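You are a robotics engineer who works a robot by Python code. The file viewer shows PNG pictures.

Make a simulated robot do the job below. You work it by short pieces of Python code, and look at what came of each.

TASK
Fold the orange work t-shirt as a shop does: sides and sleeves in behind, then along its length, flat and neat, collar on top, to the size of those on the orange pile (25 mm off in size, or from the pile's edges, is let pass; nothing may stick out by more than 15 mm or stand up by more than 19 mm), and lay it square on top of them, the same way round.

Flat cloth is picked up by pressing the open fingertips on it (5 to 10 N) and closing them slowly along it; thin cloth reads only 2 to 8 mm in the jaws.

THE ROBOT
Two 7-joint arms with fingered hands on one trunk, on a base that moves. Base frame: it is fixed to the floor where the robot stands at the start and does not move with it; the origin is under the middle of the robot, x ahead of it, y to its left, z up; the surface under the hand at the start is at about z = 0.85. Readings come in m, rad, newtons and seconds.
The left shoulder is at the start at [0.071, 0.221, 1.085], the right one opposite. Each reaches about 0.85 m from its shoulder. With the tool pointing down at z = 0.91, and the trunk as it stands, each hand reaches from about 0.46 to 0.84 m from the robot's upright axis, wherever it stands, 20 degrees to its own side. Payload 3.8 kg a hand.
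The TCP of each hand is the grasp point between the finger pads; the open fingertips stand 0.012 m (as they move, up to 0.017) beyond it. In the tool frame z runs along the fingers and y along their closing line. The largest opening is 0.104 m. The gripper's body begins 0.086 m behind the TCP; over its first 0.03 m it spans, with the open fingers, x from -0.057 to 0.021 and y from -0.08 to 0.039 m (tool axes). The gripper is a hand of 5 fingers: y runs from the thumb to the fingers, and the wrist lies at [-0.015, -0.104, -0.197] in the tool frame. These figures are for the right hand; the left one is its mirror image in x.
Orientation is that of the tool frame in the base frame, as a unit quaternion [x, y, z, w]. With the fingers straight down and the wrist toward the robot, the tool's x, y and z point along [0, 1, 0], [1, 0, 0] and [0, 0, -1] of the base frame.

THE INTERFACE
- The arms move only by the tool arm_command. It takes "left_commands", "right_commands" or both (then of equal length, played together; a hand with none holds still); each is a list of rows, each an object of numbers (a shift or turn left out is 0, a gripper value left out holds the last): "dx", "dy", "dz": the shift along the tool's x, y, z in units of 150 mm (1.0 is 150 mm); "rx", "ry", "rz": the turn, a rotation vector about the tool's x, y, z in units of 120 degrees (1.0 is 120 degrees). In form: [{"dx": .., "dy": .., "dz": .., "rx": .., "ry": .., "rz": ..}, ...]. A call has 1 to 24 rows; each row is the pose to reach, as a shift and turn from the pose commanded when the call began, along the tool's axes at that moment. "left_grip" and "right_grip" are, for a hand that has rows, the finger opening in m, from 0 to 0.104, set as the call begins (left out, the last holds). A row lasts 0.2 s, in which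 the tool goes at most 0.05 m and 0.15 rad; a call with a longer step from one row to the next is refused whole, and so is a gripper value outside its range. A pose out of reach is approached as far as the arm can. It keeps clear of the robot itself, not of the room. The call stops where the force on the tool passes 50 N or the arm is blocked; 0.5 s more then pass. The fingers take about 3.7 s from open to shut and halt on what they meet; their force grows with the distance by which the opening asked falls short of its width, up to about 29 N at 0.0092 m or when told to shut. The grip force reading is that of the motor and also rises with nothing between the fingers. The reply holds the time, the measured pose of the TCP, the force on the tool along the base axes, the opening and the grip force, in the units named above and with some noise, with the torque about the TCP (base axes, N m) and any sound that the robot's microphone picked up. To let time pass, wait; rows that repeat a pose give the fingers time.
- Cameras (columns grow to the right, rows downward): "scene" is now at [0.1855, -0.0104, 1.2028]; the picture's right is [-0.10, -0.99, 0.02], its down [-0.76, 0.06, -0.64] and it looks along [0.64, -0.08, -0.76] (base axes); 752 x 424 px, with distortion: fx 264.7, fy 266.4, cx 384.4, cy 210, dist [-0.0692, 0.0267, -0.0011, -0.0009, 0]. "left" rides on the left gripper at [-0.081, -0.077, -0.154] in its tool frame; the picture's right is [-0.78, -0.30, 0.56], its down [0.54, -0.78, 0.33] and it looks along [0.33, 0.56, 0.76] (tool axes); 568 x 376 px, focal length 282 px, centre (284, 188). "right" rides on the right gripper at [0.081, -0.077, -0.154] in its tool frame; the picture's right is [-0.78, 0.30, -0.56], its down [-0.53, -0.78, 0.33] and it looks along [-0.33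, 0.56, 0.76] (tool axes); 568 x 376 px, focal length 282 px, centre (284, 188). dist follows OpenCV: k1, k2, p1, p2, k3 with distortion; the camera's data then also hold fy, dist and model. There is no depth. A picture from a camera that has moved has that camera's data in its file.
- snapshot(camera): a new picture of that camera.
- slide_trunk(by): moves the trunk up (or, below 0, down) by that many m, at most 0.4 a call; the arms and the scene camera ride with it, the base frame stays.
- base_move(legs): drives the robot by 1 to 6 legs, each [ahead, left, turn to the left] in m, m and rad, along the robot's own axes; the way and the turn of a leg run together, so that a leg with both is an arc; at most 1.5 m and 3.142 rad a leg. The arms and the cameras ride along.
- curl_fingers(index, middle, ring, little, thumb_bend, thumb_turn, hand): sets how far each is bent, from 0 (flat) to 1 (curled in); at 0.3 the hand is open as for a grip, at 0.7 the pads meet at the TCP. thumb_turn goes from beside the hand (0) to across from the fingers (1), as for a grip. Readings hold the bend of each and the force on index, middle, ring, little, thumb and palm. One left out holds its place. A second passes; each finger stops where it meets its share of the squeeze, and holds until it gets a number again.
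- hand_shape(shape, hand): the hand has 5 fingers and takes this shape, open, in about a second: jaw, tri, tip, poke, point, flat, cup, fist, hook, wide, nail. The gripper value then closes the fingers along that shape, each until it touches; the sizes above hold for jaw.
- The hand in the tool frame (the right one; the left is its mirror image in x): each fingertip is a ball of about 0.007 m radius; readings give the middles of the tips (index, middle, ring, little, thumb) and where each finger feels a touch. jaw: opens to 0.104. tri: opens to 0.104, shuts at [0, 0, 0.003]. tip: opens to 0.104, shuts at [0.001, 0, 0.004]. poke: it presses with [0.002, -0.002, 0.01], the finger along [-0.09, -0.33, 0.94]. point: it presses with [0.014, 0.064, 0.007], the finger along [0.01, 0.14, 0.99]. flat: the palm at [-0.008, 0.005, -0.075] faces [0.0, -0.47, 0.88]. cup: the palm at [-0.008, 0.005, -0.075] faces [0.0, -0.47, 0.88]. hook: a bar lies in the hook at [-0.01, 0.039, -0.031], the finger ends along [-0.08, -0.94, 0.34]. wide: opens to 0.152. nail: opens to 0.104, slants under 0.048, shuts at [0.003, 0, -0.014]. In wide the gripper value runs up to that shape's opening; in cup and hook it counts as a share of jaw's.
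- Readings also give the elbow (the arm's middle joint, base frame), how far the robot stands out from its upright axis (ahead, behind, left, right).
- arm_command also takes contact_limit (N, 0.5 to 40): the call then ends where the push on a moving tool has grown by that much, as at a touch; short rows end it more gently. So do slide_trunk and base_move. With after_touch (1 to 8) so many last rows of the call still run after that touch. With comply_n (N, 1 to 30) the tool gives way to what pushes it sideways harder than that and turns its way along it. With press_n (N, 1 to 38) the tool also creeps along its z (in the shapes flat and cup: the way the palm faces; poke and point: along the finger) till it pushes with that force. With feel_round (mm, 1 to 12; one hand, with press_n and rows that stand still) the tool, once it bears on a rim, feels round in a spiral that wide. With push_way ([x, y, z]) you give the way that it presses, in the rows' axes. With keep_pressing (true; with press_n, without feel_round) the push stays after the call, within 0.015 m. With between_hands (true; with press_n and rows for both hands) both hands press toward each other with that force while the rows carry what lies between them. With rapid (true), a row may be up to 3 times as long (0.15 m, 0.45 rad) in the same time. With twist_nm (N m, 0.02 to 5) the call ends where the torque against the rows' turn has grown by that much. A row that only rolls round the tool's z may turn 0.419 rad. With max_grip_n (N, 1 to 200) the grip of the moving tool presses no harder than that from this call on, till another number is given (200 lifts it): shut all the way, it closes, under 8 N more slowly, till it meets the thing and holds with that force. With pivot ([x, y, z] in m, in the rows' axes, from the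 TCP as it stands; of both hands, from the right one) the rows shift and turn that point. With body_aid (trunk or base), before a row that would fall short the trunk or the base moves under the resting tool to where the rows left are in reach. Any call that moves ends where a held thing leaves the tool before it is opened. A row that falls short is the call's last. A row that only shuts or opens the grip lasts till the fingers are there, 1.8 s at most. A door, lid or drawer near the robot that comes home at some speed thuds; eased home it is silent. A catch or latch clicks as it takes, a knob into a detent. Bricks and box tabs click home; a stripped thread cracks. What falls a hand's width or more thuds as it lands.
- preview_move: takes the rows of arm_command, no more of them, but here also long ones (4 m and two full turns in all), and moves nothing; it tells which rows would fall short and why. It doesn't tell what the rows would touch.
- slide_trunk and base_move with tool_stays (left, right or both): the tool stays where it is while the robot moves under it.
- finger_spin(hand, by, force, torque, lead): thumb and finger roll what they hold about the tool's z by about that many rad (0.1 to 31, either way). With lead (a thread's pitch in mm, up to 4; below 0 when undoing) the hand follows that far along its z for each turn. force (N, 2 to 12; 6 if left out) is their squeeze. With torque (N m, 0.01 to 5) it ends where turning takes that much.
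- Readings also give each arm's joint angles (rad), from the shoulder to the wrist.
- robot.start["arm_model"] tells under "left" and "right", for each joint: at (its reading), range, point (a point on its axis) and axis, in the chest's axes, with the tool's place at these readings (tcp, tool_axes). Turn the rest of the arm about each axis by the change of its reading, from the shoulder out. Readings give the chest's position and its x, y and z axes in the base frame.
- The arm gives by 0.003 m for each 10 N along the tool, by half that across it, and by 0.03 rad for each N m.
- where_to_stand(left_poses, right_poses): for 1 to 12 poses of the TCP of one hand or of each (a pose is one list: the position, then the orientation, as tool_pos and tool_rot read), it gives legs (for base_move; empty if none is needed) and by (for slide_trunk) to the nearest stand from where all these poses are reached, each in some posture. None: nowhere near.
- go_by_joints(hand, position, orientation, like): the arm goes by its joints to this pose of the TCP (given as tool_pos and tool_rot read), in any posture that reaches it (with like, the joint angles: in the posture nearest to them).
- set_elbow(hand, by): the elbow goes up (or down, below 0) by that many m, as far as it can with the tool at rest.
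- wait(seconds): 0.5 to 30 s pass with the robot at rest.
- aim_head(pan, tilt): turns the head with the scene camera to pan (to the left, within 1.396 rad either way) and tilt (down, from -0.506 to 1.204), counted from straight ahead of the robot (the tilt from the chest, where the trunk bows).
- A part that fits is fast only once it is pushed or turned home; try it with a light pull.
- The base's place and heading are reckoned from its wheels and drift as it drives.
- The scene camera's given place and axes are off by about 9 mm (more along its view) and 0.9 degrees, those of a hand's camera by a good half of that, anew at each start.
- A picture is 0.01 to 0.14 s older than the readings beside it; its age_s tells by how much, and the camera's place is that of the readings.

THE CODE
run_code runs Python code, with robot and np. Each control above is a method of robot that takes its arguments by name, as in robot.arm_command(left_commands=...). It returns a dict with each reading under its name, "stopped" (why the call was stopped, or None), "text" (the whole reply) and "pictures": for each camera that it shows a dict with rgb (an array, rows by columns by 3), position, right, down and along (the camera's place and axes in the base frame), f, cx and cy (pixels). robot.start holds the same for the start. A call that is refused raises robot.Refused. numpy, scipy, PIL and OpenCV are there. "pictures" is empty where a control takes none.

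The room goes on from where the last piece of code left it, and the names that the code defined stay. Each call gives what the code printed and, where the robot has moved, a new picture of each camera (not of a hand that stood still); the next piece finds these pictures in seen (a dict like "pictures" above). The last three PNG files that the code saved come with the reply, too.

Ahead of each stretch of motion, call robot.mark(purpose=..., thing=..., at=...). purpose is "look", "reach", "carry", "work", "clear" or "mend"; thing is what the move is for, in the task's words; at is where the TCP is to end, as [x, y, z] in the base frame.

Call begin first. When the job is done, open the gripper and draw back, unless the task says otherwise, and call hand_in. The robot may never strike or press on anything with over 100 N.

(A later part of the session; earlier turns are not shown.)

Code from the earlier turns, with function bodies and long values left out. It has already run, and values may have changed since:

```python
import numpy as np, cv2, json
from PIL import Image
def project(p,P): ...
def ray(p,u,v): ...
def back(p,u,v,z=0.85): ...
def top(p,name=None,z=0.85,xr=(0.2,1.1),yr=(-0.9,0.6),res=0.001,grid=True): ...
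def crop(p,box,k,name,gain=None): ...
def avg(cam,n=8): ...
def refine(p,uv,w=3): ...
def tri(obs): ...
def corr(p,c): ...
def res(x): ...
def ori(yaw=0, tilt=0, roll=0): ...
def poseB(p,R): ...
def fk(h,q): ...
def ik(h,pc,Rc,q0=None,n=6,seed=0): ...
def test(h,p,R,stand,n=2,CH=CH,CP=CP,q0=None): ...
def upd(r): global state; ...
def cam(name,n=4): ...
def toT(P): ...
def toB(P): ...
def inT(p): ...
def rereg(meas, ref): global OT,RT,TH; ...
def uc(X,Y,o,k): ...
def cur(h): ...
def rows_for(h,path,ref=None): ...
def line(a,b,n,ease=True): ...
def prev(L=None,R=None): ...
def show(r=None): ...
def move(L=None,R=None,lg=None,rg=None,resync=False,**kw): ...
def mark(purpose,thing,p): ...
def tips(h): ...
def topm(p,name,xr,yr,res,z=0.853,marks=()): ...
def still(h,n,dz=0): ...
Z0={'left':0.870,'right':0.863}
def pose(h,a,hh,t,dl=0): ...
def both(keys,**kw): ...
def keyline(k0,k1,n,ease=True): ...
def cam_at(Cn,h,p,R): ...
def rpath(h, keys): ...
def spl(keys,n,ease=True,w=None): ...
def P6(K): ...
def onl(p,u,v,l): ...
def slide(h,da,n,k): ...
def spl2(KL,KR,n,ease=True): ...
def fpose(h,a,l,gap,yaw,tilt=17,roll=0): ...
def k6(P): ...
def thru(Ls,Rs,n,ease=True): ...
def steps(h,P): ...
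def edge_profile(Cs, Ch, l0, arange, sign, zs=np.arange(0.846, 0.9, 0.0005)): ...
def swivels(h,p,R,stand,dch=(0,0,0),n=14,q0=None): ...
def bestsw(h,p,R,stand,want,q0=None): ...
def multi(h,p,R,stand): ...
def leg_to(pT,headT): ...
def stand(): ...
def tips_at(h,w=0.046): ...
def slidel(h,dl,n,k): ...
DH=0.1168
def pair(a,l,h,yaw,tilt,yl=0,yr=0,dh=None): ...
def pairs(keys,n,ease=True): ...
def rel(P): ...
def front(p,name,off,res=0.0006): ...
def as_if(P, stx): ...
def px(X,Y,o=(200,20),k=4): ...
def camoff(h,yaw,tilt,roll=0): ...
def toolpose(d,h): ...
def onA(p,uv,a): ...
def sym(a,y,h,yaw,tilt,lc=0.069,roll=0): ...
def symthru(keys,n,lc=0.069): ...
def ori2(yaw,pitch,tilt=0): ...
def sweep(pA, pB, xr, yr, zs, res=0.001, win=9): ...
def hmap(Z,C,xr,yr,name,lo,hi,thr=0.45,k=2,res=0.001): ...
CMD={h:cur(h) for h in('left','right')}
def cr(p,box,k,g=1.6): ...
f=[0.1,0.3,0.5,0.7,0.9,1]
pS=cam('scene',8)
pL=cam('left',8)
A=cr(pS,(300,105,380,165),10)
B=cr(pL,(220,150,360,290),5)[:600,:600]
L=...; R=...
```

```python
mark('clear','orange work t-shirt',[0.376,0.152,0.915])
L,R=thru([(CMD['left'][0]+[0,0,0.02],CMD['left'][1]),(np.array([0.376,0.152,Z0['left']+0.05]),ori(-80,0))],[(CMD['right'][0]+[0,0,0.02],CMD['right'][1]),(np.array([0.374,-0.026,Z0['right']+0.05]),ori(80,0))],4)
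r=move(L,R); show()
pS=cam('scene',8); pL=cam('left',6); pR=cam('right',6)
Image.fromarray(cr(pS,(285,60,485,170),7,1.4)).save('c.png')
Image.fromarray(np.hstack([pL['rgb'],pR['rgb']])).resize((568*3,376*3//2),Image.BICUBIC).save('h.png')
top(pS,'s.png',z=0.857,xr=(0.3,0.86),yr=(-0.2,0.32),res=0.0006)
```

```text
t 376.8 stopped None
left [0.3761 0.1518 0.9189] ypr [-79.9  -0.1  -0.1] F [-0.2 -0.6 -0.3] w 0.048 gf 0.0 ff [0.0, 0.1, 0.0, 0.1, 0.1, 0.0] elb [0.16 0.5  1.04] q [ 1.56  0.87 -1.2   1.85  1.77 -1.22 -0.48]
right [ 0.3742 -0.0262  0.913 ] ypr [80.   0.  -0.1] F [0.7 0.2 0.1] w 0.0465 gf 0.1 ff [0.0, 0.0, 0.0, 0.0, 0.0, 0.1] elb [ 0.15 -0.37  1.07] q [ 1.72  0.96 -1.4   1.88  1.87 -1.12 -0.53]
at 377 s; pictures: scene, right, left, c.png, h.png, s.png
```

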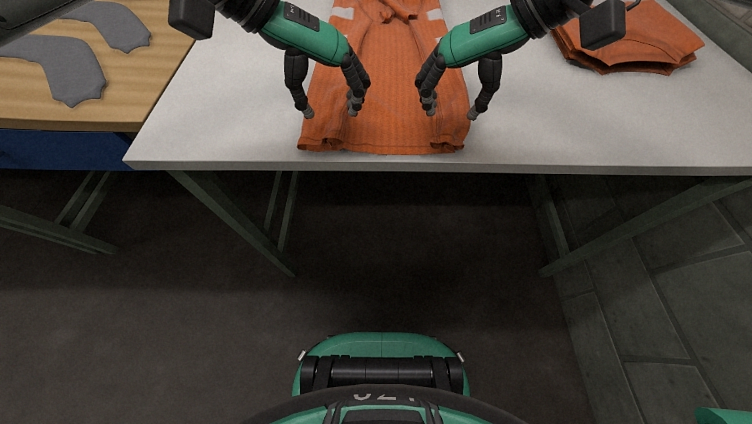

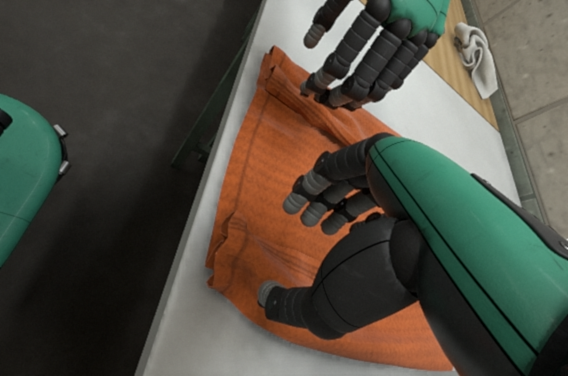

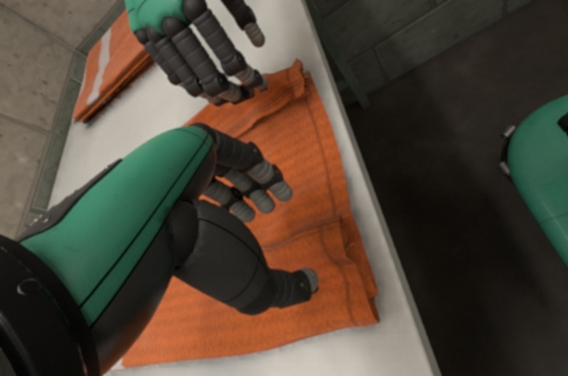

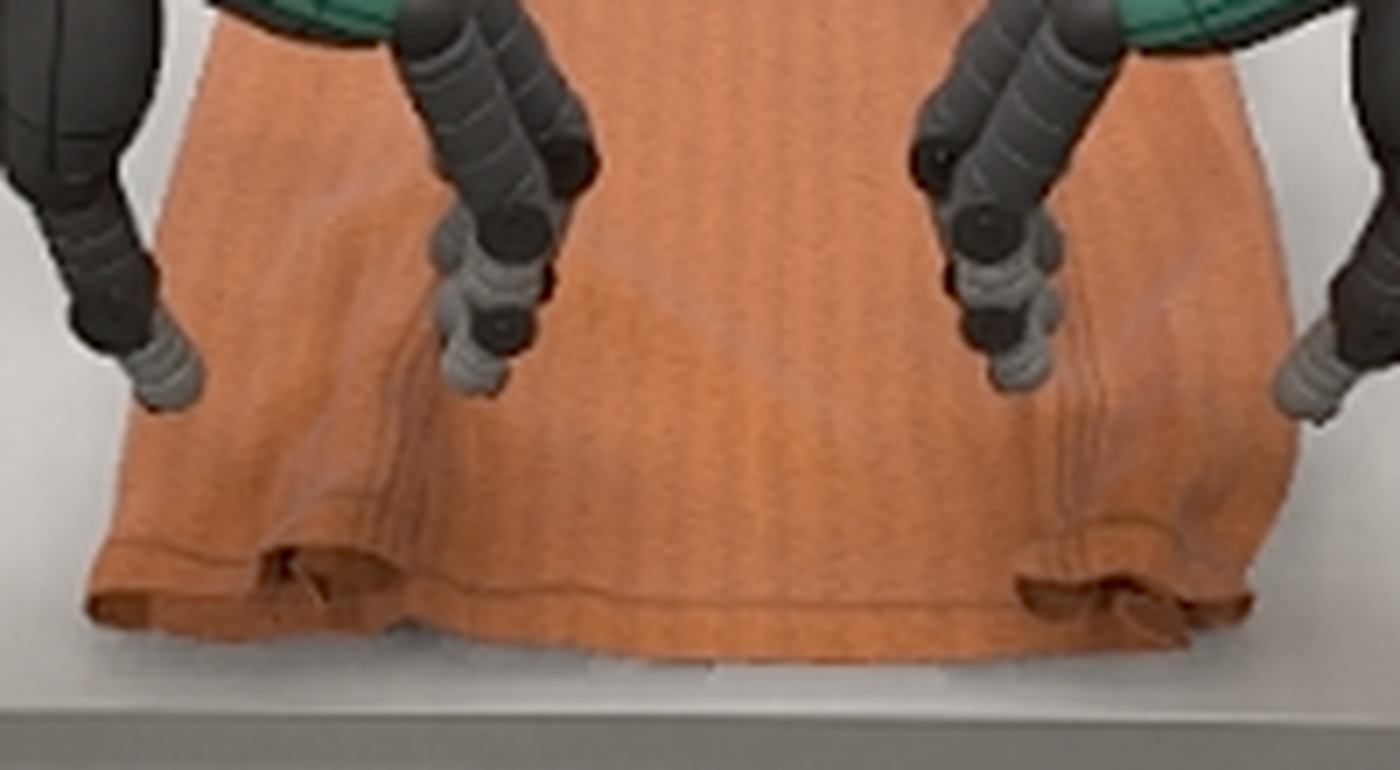

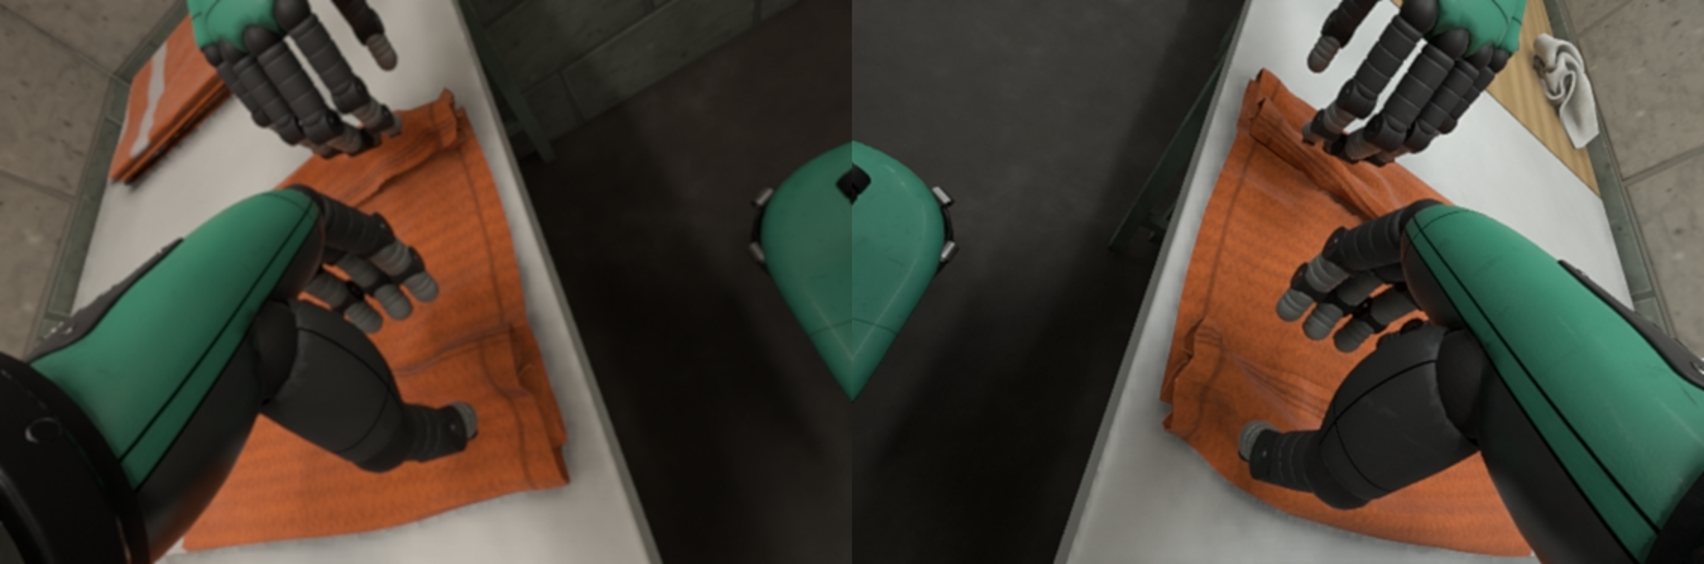

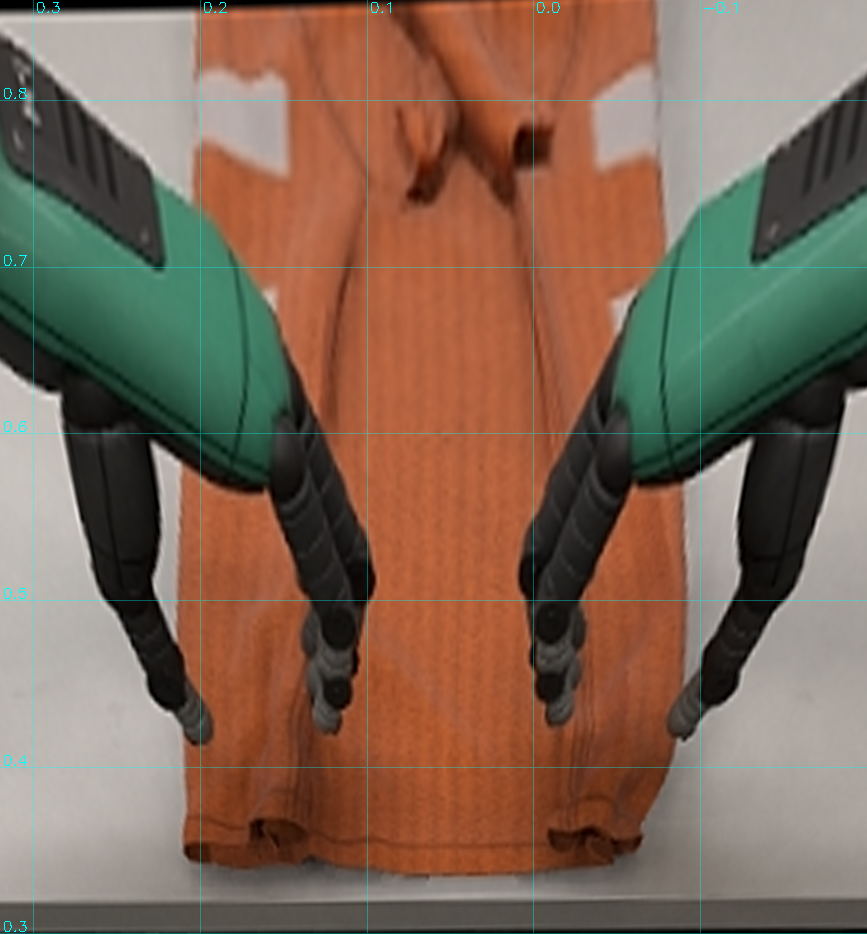

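```python
mark('reach','side flaps at mid-length',[0.545,0.158,0.874])
PL=(np.array([0.540,0.158,Z0['left']+0.04]),ori(-84,0)); PR=(np.array([0.540,-0.040,Z0['right']+0.04]),ori(84,0))
L,R=thru([PL],[PR],6)
print(prev(L,R)[:100])
r=move(L,R,lg=0.04,rg=0.04); show()
pS=cam('scene',8); pL=cam('left',6); pR=cam('right',6)
Image.fromarray(np.hstack([pL['rgb'],pR['rgb']])).resize((568*3,376*3//2),Image.BICUBIC).save('h.png')
top(pS,'s.png',z=0.857,xr=(0.3,0.86),yr=(-0.2,0.32),res=0.0006)
a=top(pL,None,z=0.857,xr=(0.32,0.72),yr=(-0.13,0.26),res=0.0005)
b=top(pR,None,z=0.857,xr=(0.32,0.72),yr=(-0.13,0.26),res=0.0005)
Image.fromarray(np.hstack([a,b])).save('c.png')
```

```text
every row is in reach
left fingertips at the last pose, as now bent (base frame): [[0.547, -0.074, 0
t 378.5 stopped None
left [0.5403 0.1571 0.9093] ypr [-83.8   0.2   0. ] F [-0.4 -0.6  0.4] w 0.0405 gf 0.1 ff [0.1, 0.0, 0.0, 0.1, 0.1, 0.0] elb [0.24 0.37 1.06] q [ 1.68  0.36 -1.19  0.84  1.82 -1.41 -1.04]
right [ 0.5407 -0.0401  0.9029] ypr [83.9  0.   0.4] F [0.4 0.5 0. ] w 0.0387 gf 0.0 ff [0.0, 0.0, 0.1, 0.0, 0.0, 0.0] elb [ 0.23 -0.25  1.07] q [ 1.73  0.44 -1.35  0.86  1.97 -1.36 -1.08]
at 378 s; pictures: scene, right, left, h.png, s.png, c.png
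```

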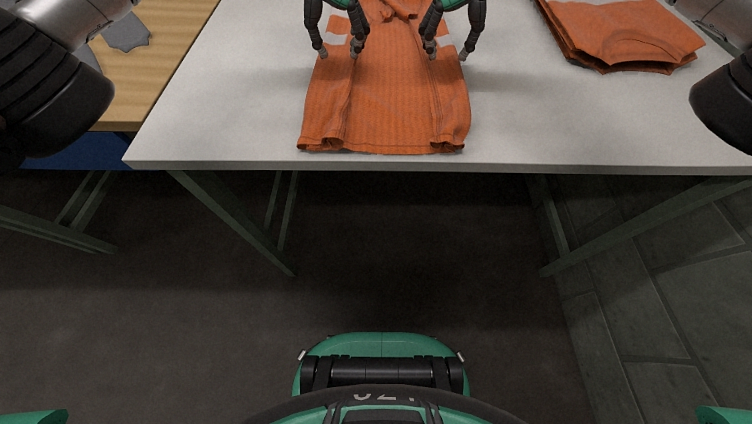

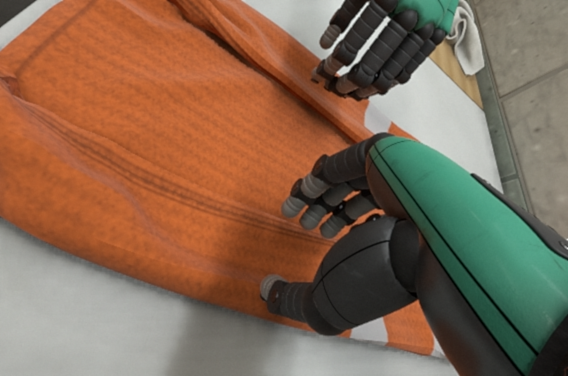

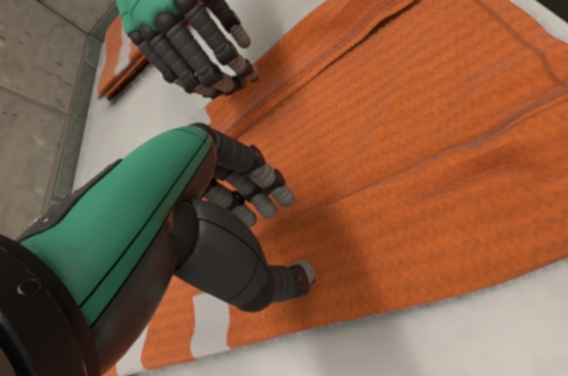

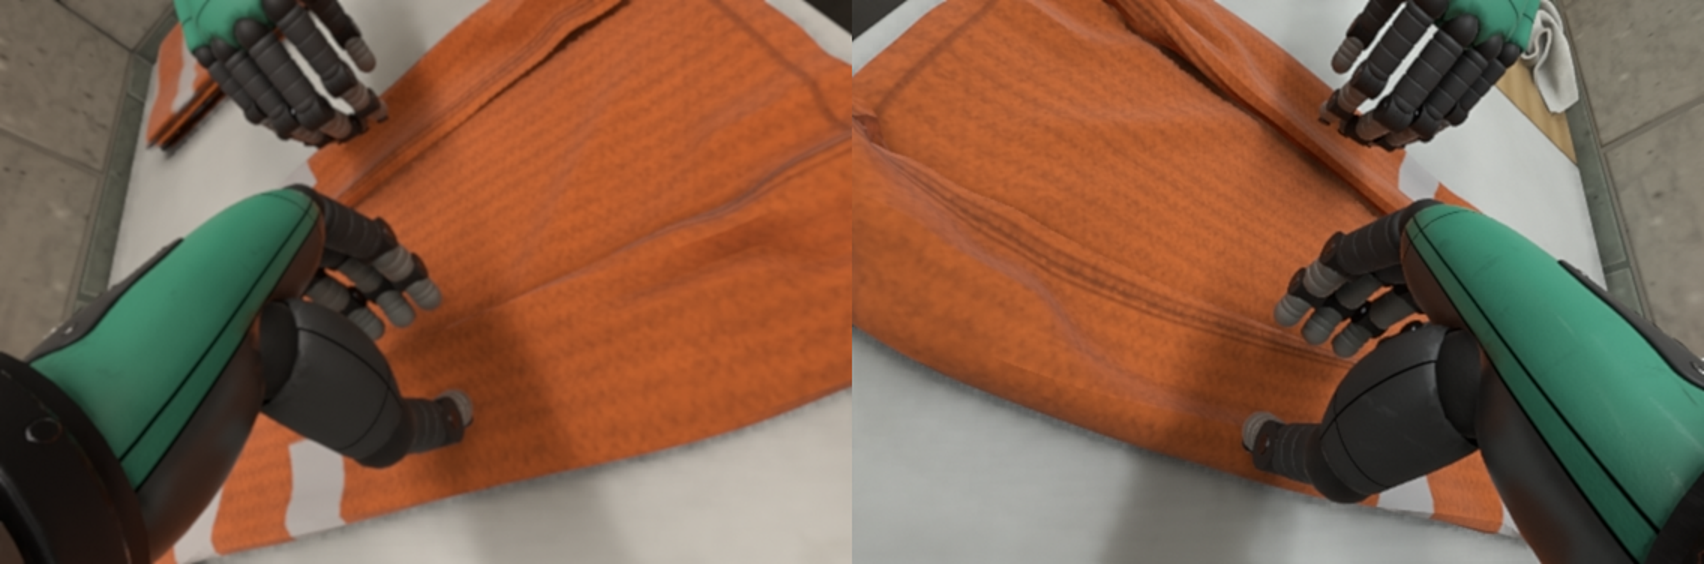

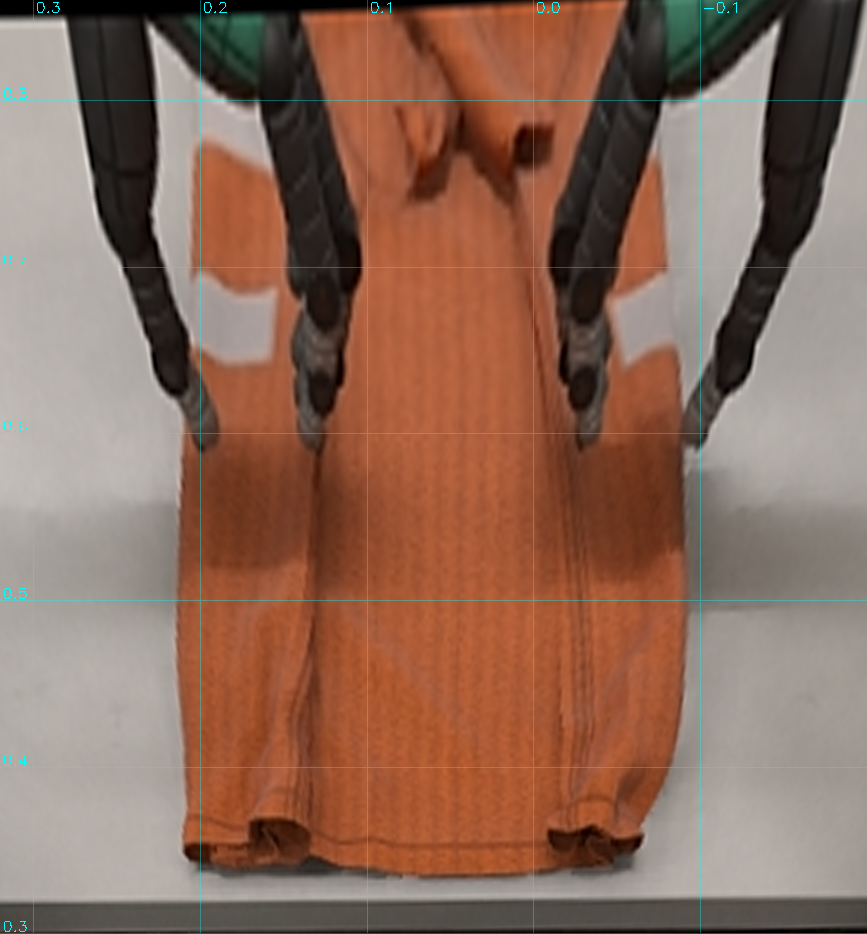

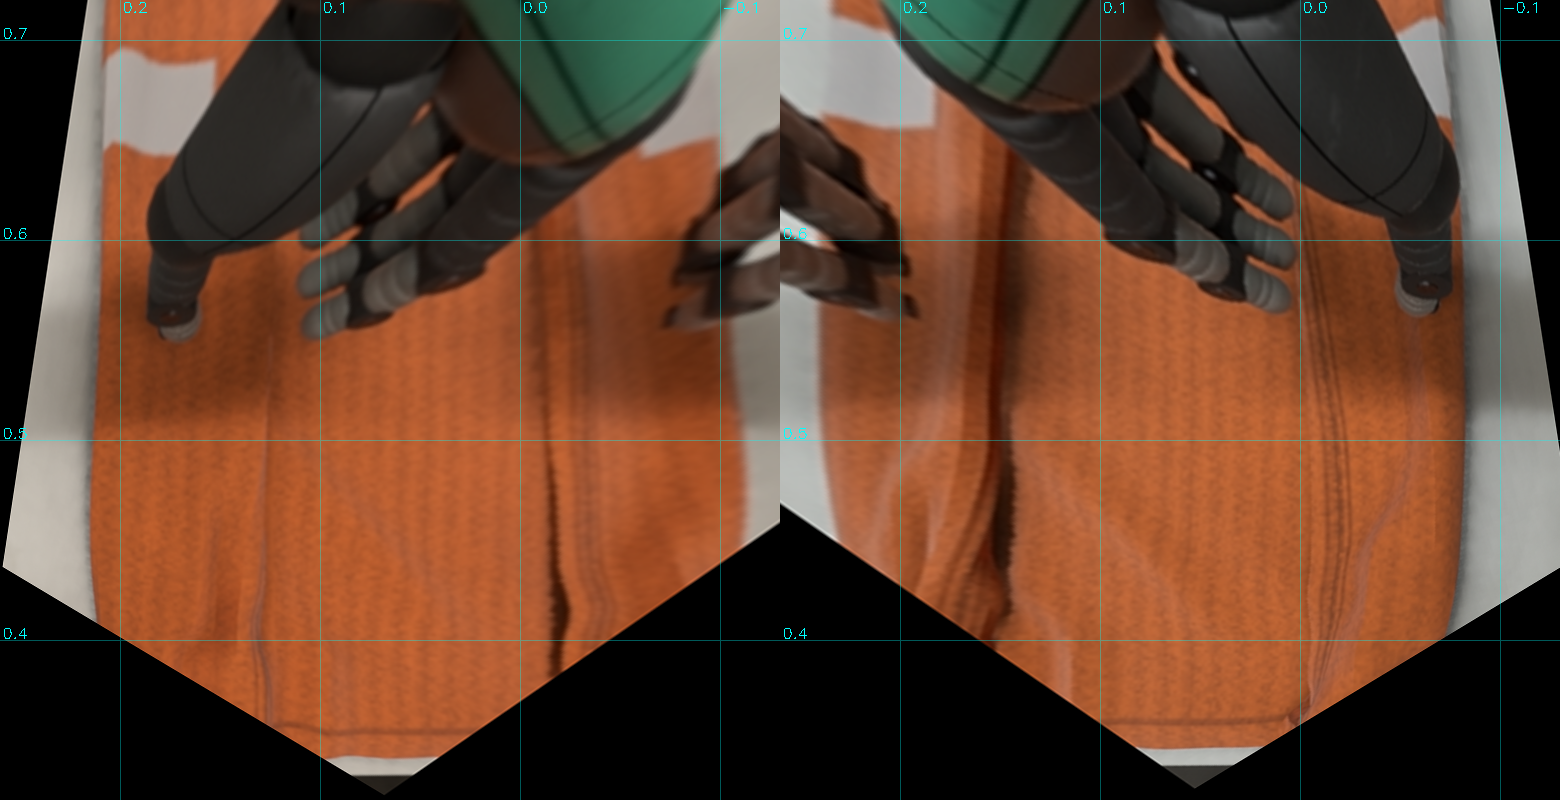

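```python
xr=(0.36,0.62); yr=(-0.1,0.23)
Z,C=sweep(pL,pR,xr,yr,np.arange(0.845,0.89,0.001),win=5)
im=hmap(Z,C,xr,yr,'s.png',0.85,0.885,thr=0.4,k=4)
for a in (0.45,0.5,0.53):
    i=int((xr[1]-a)/0.001); print(a,[(round(yr[1]-j*0.001,2),int((Z[i,j]-0.85)*1000)) for j in range(10,330,10) if C[i,j]>0.4])
```

```text
0.45 [(0.21, -5), (0.2, -3), (0.19, 6), (0.18, 7), (0.17, 21), (0.16, 8), (0.15, 7), (0.14, 22), (0.13, 21), (0.12, 21), (0.11, 12), (0.1, 20), (0.09, 26), (0.08, 37), (0.07, -1), (0.06, -2), (0.05, 12), (0.04, 4), (0.03, 25), (0.02, 5), (0.01, 26), (0.0, 26), (-0.01, 15), (-0.02, 26), (-0.03, 33), (-0.04, 8), (-0.05, 0), (-0.07, 0), (-0.08, 2), (-0.09, 2)]
0.5 [(0.22, 19), (0.21, 20), (0.19, 1), (0.18, 10), (0.17, 9), (0.16, 9), (0.15, 30), (0.14, 23), (0.13, 23), (0.12, 22), (0.11, 28), (0.1, -2), (0.09, -3), (0.08, -3), (0.07, 4), (0.06, 4), (0.05, 19), (0.04, 12), (0.03, 4), (0.02, -4), (0.01, 4), (0.0, 23), (-0.01, 14), (-0.02, 16), (-0.03, 16), (-0.04, 9), (-0.05, 9), (-0.06, -3), (-0.07, 6), (-0.08, 22), (-0.09, 21)]
0.53 [(0.22, 21), (0.21, 22), (0.2, 35), (0.19, 10), (0.18, 16), (0.17, 1), (0.16, 1), (0.15, 9), (0.14, 17), (0.13, 18), (0.12, -4), (0.11, -3), (0.1, -3), (0.09, -3), (0.08, 5), (0.07, -4), (0.06, 19), (0.05, 12), (0.04, -4), (0.03, 4), (0.02, -5), (0.01, -5), (0.0, 23), (-0.01, 16), (-0.02, 18), (-0.03, -3), (-0.04, 22), (-0.05, -5), (-0.06, 33), (-0.07, 5), (-0.08, 19), (-0.09, 19)]
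at 378 s; pictures: s.png
```

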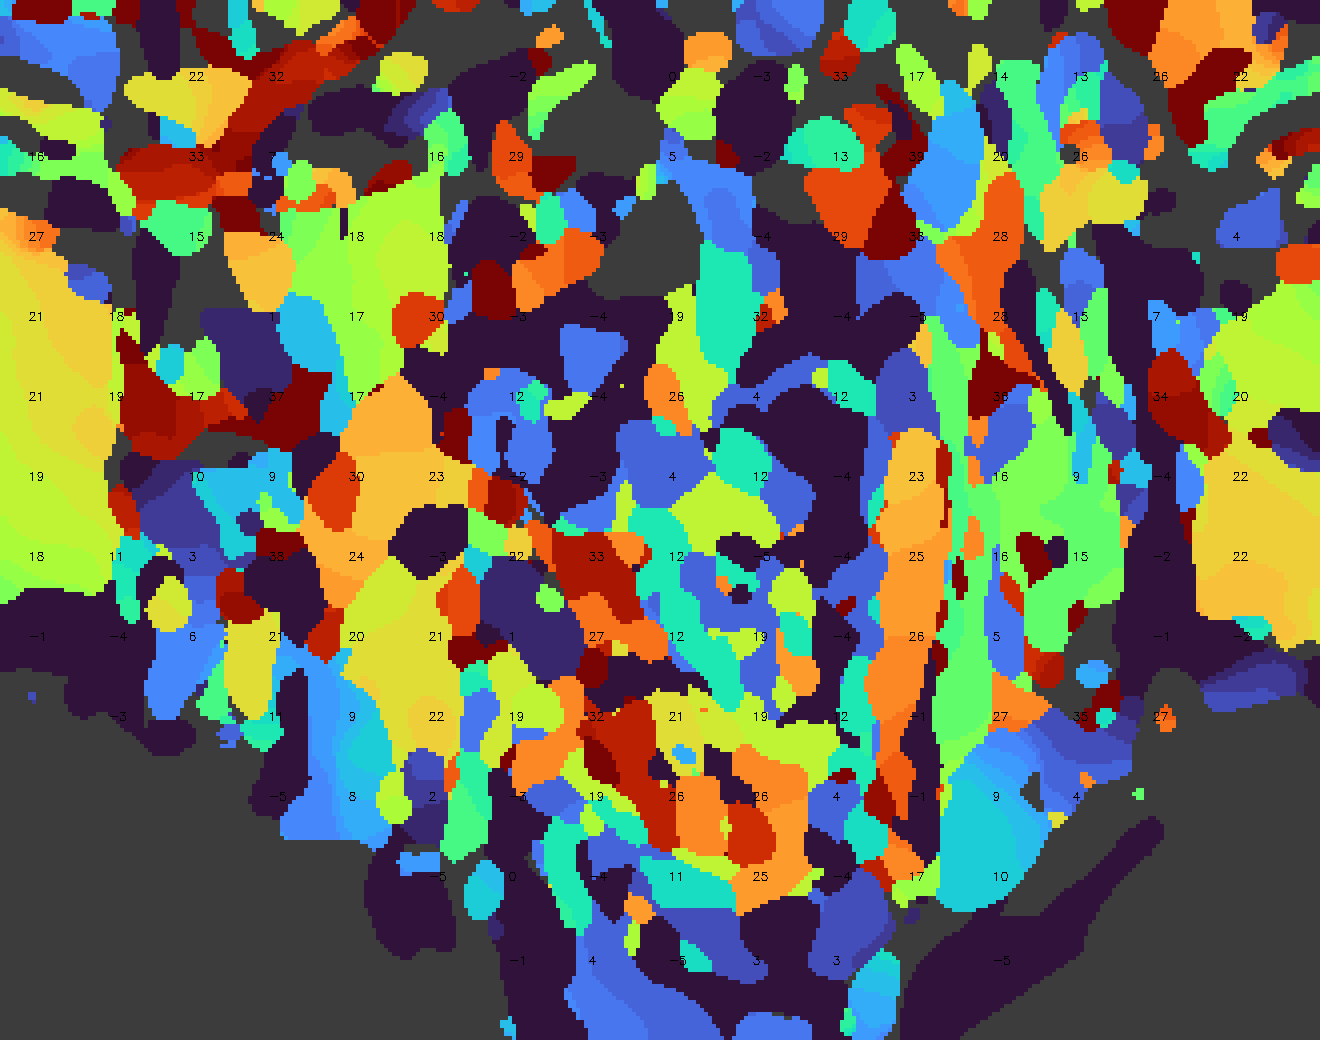

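```python
PL=(np.array([0.535,0.155,Z0['left']+0.005]),ori(-86,0)); PR=(np.array([0.535,-0.033,Z0['right']+0.005]),ori(86,0))
L,R=thru([(PL[0]+[0.001,0,0.018],PL[1]),PL],[(PR[0]+[0.001,0,0.018],PR[1]),PR],4)
r=move(L,R)
r=move(still('left',4),still('right',4),press_n=6.5,resync=True); show()
mark('work','side flaps at mid-length',CMD['left'][0]+[0,0.02,0])
f=[min(1,(i+1)/7) for i in range(10)]
L=[(CMD['left'][0]+[0,0.020*s,0],CMD['left'][1]) for s in f]; R=[(CMD['right'][0]-[0,0.020*s,0],CMD['right'][1]) for s in f]
r=move(L,R,lg=0,rg=0,press_n=6.5,resync=True); show()
pL=cam('left',4); pR=cam('right',4)
Image.fromarray(np.hstack([pL['rgb'],pR['rgb']])).resize((568*3,376*3//2),Image.BICUBIC).save('h.png')
pS=cam('scene',4); crop(pS,(250,0,540,180),4,'s.png')
```

```text
t 381.4 stopped None
left [0.535  0.1541 0.8702] ypr [-86.    0.1   0.2] F [-0.1  0.1  7.6] w 0.0411 gf 0.0 ff [0.0, 0.0, 0.0, 0.0, 0.1, 0.1] elb [0.23 0.37 1.04] q [ 1.61  0.36 -1.19  0.84  1.8  -1.37 -1.1 ]
right [ 0.5353 -0.0325  0.8651] ypr [85.7  0.2 -0.1] F [0.9 0.7 3.9] w 0.0408 gf 0.0 ff [0.0, 0.0, 0.0, 0.0, 0.0, 0.0] elb [ 0.23 -0.25  1.05] q [ 1.68  0.44 -1.38  0.88  1.98 -1.31 -1.13]
t 383.9 stopped None
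left [0.5347 0.1736 0.8709] ypr [-86.2   0.2   0.3] F [ 0.7 -1.8  6.6] w 0.0 gf 29.1 ff [0.1, 0.0, 0.1, 0.0, 0.0, 0.1] elb [0.23 0.38 1.04] q [ 1.6   0.4  -1.17  0.86  1.8  -1.39 -1.13]
right [ 0.5356 -0.0522  0.8663] ypr [85.7  0.3 -0.2] F [1.8 0.6 6.2] w 0.0 gf 29.0 ff [0.0, 0.0, 0.0, 0.1, 0.0, 0.0] elb [ 0.23 -0.26  1.05] q [ 1.67  0.47 -1.36  0.88  1.98 -1.33 -1.16]
at 384 s; pictures: scene, right, left, h.png, s.png
```

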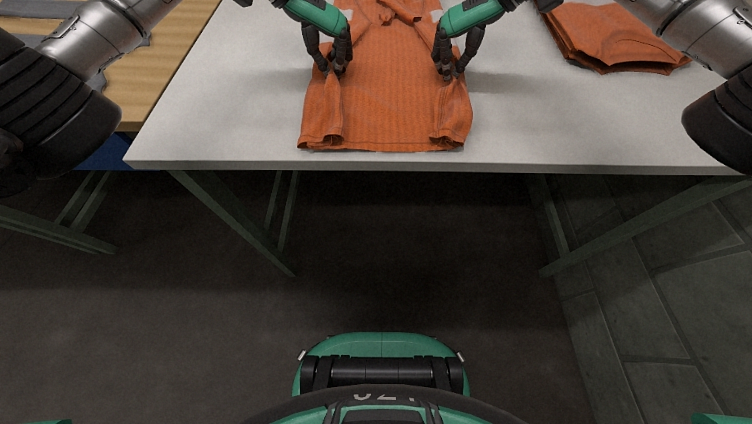

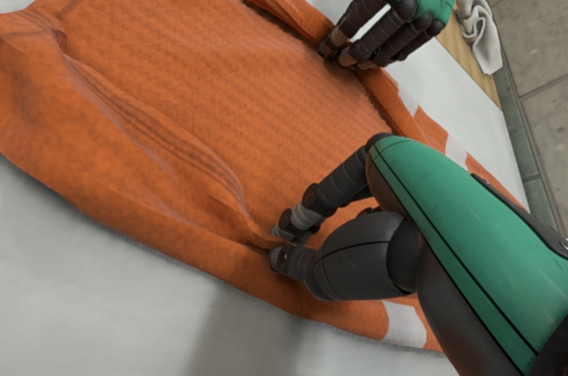

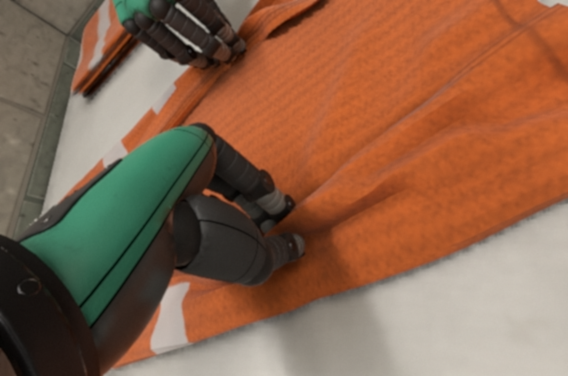

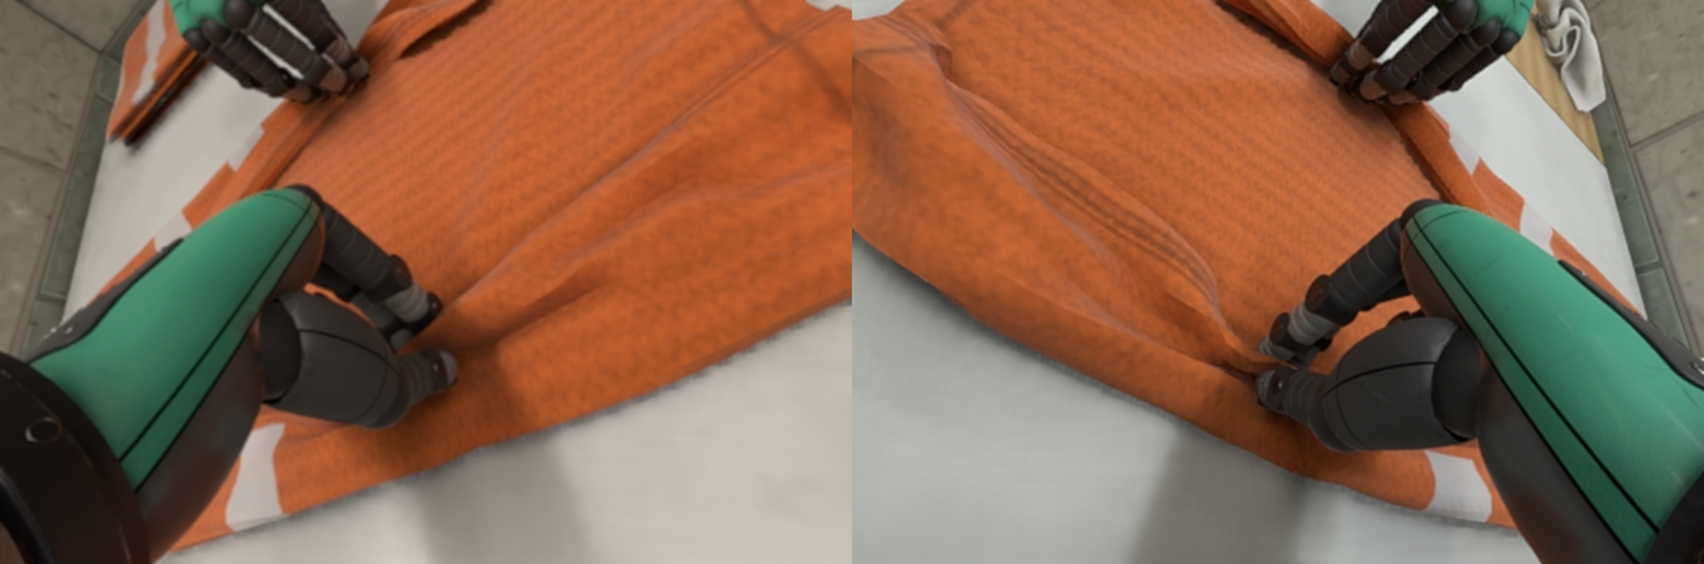

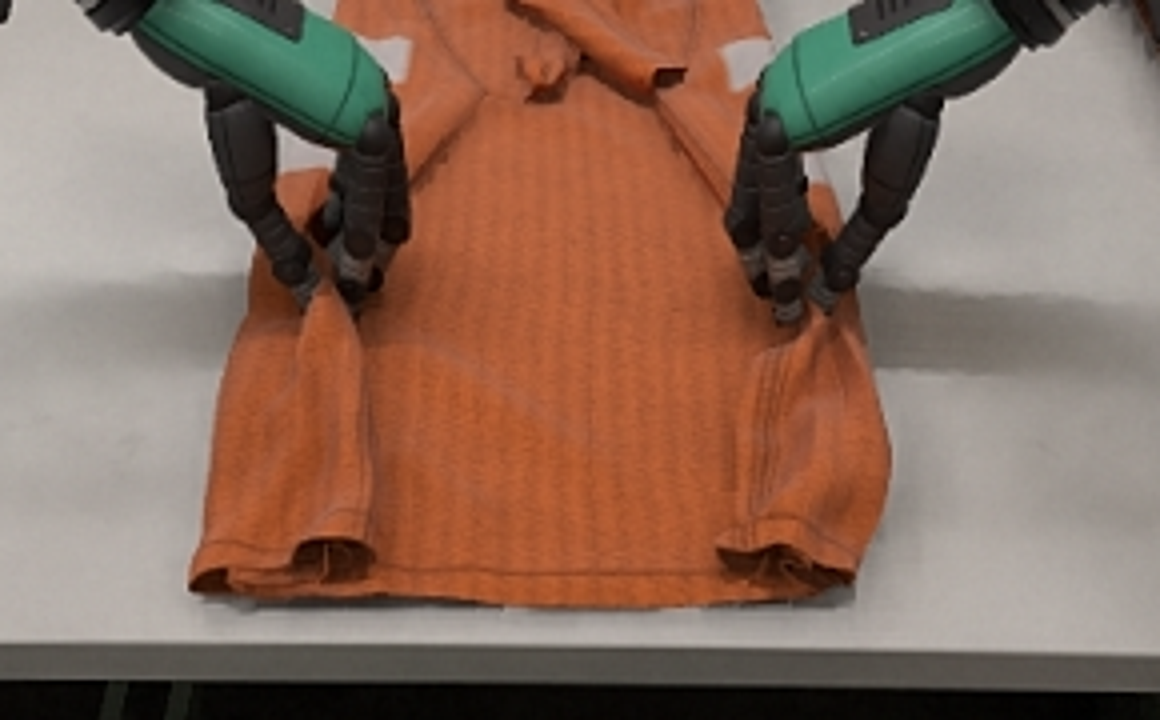

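```python
mark('work','side flaps at mid-length',[0.535,0.138,0.882])
oL=ori(-86,0); oR=ori(86,0)
L,R=thru([(np.array([0.535,0.168,Z0['left']+0.016]),oL),(np.array([0.535,0.153,Z0['left']+0.022]),oL),(np.array([0.535,0.138,Z0['left']+0.014]),oL)],
         [(np.array([0.535,-0.046,Z0['right']+0.016]),oR),(np.array([0.535,-0.028,Z0['right']+0.022]),oR),(np.array([0.535,-0.009,Z0['right']+0.014]),oR)],8)
r=move(L,R); show()
pL=cam('left',4); pR=cam('right',4)
Image.fromarray(np.hstack([pL['rgb'],pR['rgb']])).resize((568*3,376*3//2),Image.BICUBIC).save('h.png')
pS=cam('scene',6); crop(pS,(250,0,540,180),4,'c.png')
top(pS,'s.png',z=0.857,xr=(0.3,0.86),yr=(-0.2,0.32),res=0.0006)
```

```text
t 386.1 stopped None
left [0.5351 0.1392 0.8805] ypr [-86.2  -0.3  -0.2] F [ 0.1 -0.1 -0.1] w 0.0 gf 29.0 ff [0.0, 0.1, 0.0, 0.0, 0.0, 0.0] elb [0.24 0.36 1.04] q [ 1.62  0.32 -1.17  0.83  1.78 -1.39 -1.07]
right [ 0.535  -0.0098  0.8728] ypr [86.2 -0.2  0.2] F [0.3 0.  0.7] w 0.0 gf 28.4 ff [0.0, 0.0, 0.1, 0.0, 0.0, 0.0] elb [ 0.24 -0.24  1.06] q [ 1.68  0.39 -1.36  0.86  1.95 -1.32 -1.1 ]
at 386 s; pictures: scene, right, left, h.png, c.png, s.png
```

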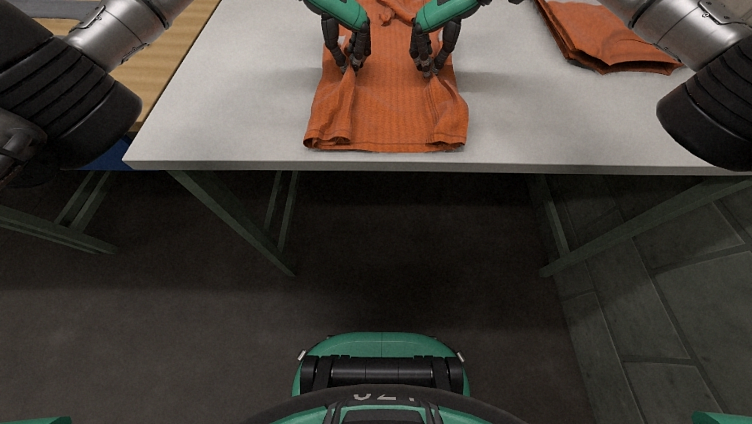

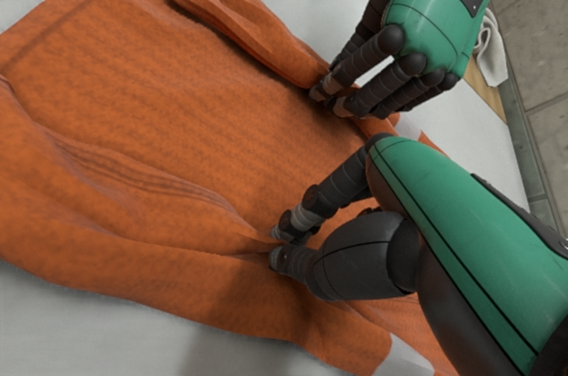

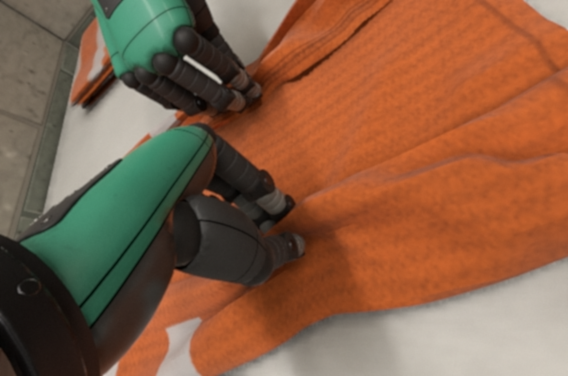

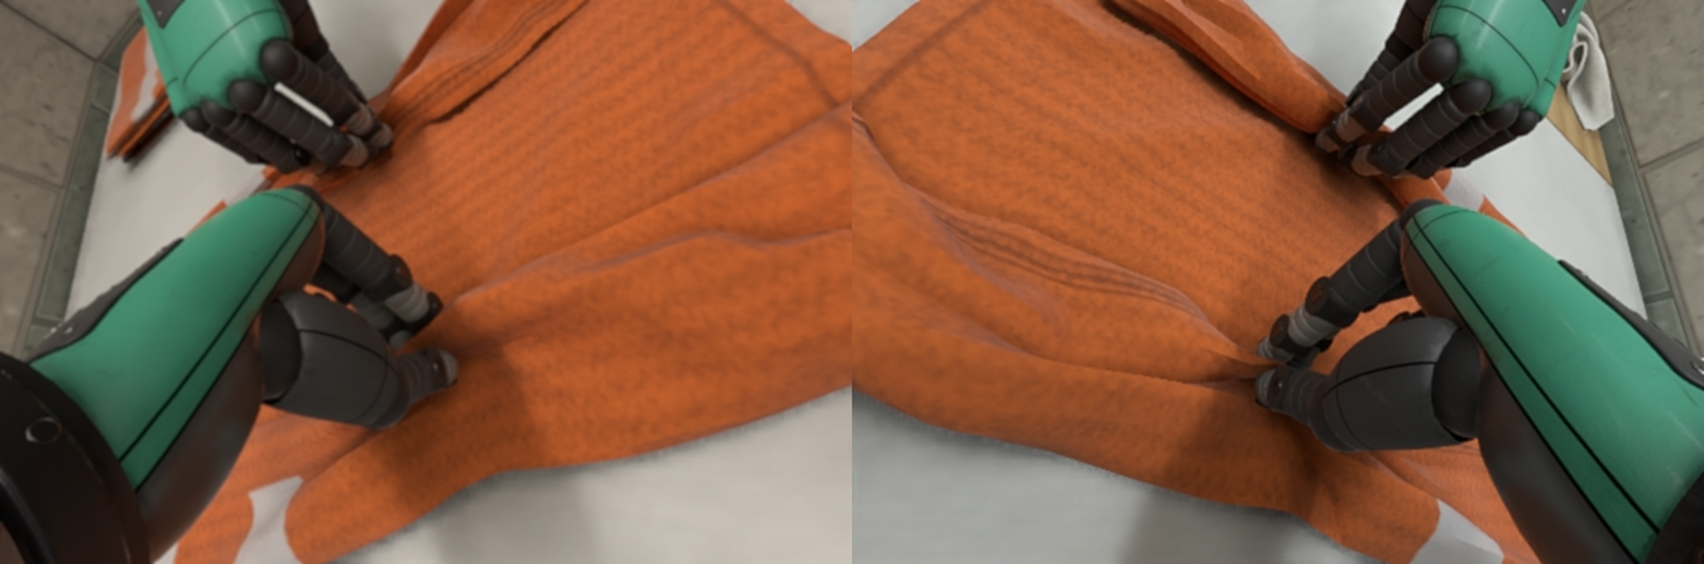

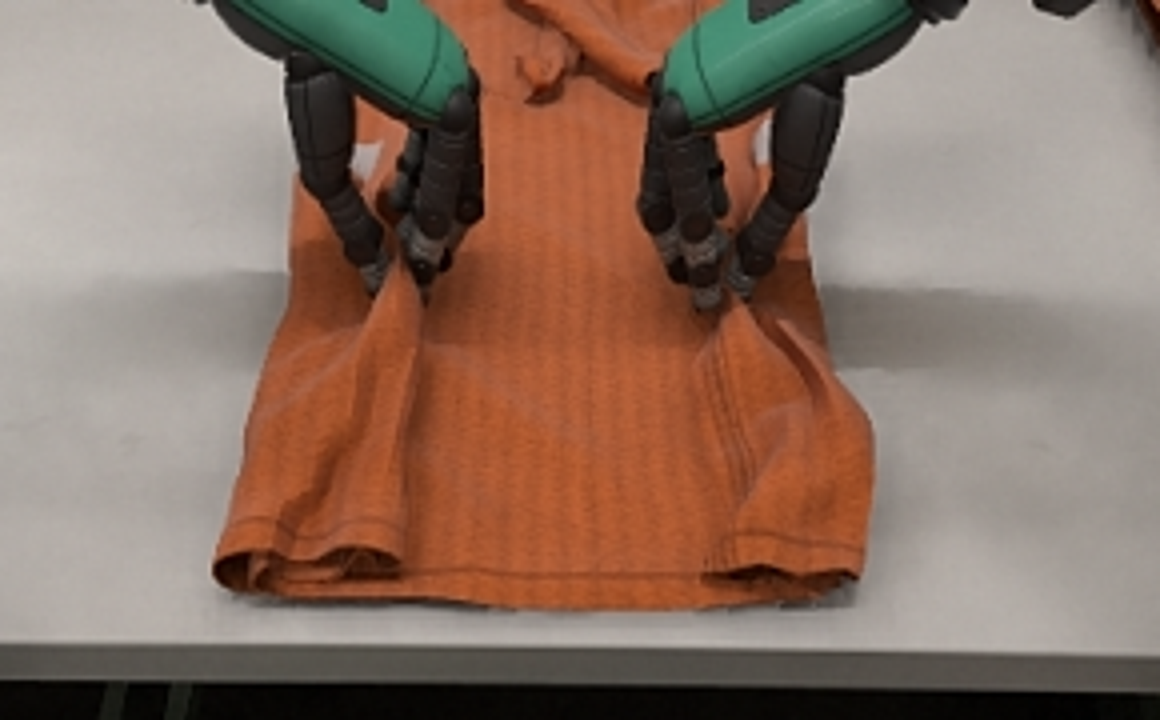

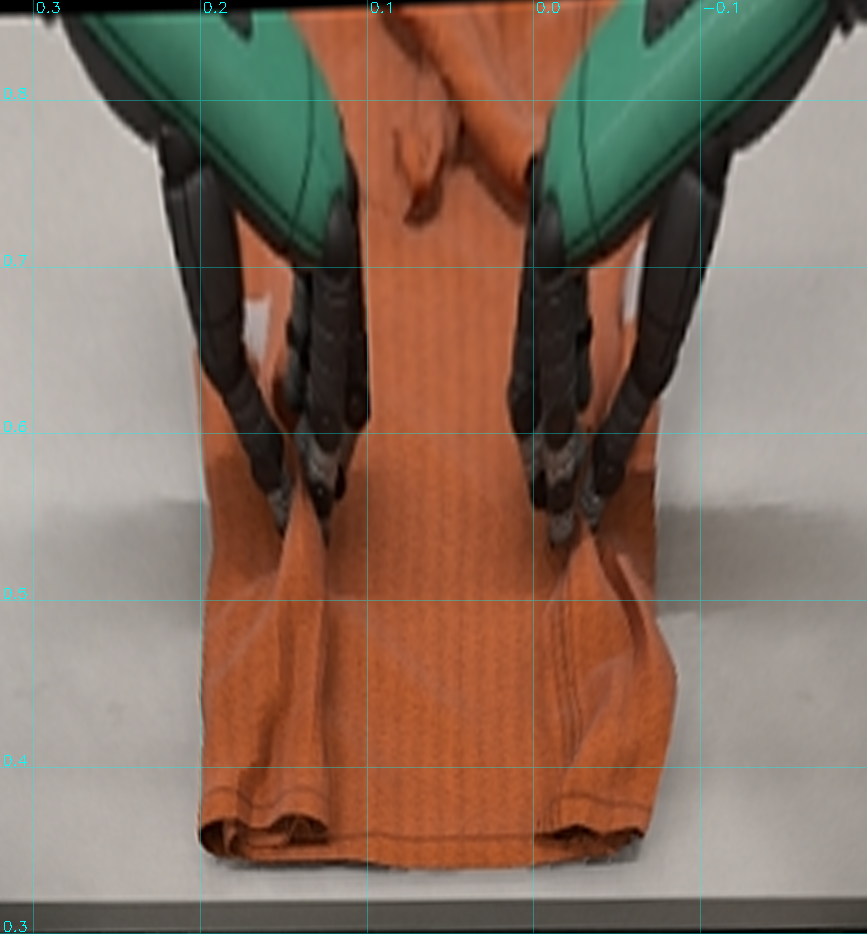

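```python
L,R=thru([(np.array([0.535,0.137,Z0['left']+0.009]),oL),(np.array([0.535,0.136,Z0['left']+0.002]),oL)],
         [(np.array([0.535,0.000,Z0['right']+0.010]),oR),(np.array([0.535,0.003,Z0['right']+0.003]),oR)],4)
r=move(L,R); show()
mark('clear','side flaps at mid-length',[0.535,0.118,0.872])
f=[0.0,0.12,0.28,0.44,0.6,0.76,0.9,1]
L=[(CMD['left'][0]+[0,-0.017*s,0],CMD['left'][1]) for s in f]; R=[(CMD['right'][0]+[0,0.017*s,0],CMD['right'][1]) for s in f]
r=move(L,R,lg=0.036,rg=0.036,press_n=1.5,resync=True); show()
pL=cam('left',4); pR=cam('right',4)
Image.fromarray(np.hstack([pL['rgb'],pR['rgb']])).resize((568*3,376*3//2),Image.BICUBIC).save('h.png')
pS=cam('scene',6); crop(pS,(250,0,540,180),4,'c.png')
top(pS,'s.png',z=0.857,xr=(0.3,0.86),yr=(-0.2,0.32),res=0.0006)
```

```text
t 387.6 stopped None
left [0.5354 0.1367 0.871 ] ypr [-86.2  -0.2  -0.1] F [-0.2  0.2  4.5] w 0.0 gf 28.7 ff [0.1, 0.1, 0.0, 0.0, 0.0, 0.0] elb [0.24 0.35 1.04] q [ 1.61  0.31 -1.17  0.82  1.77 -1.38 -1.08]
right [0.5345 0.0036 0.867 ] ypr [86.2 -0.1 -0. ] F [ 0.6 -0.6  3.4] w 0.0 gf 29.1 ff [0.0, 0.0, 0.1, 0.0, 0.1, 0.0] elb [ 0.24 -0.23  1.05] q [ 1.67  0.36 -1.35  0.85  1.93 -1.3  -1.09]
t 390.5 stopped None
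left [0.5355 0.1204 0.8698] ypr [-85.9  -0.2  -0.1] F [-0.3  1.4  2.7] w 0.0186 gf 0.8 ff [0.0, 0.0, 0.1, 0.0, 0.0, 0.0] elb [0.24 0.35 1.04] q [ 1.61  0.28 -1.17  0.8   1.76 -1.37 -1.06]
right [0.5345 0.0187 0.8658] ypr [86.  -0.1  0.1] F [ 0.4 -3.1  2.3] w 0.0273 gf 0.5 ff [0.0, 0.0, 0.0, 0.1, 0.0, 0.0] elb [ 0.24 -0.22  1.05] q [ 1.67  0.33 -1.35  0.84  1.92 -1.29 -1.07]
at 391 s; pictures: scene, right, left, h.png, c.png, s.png
```

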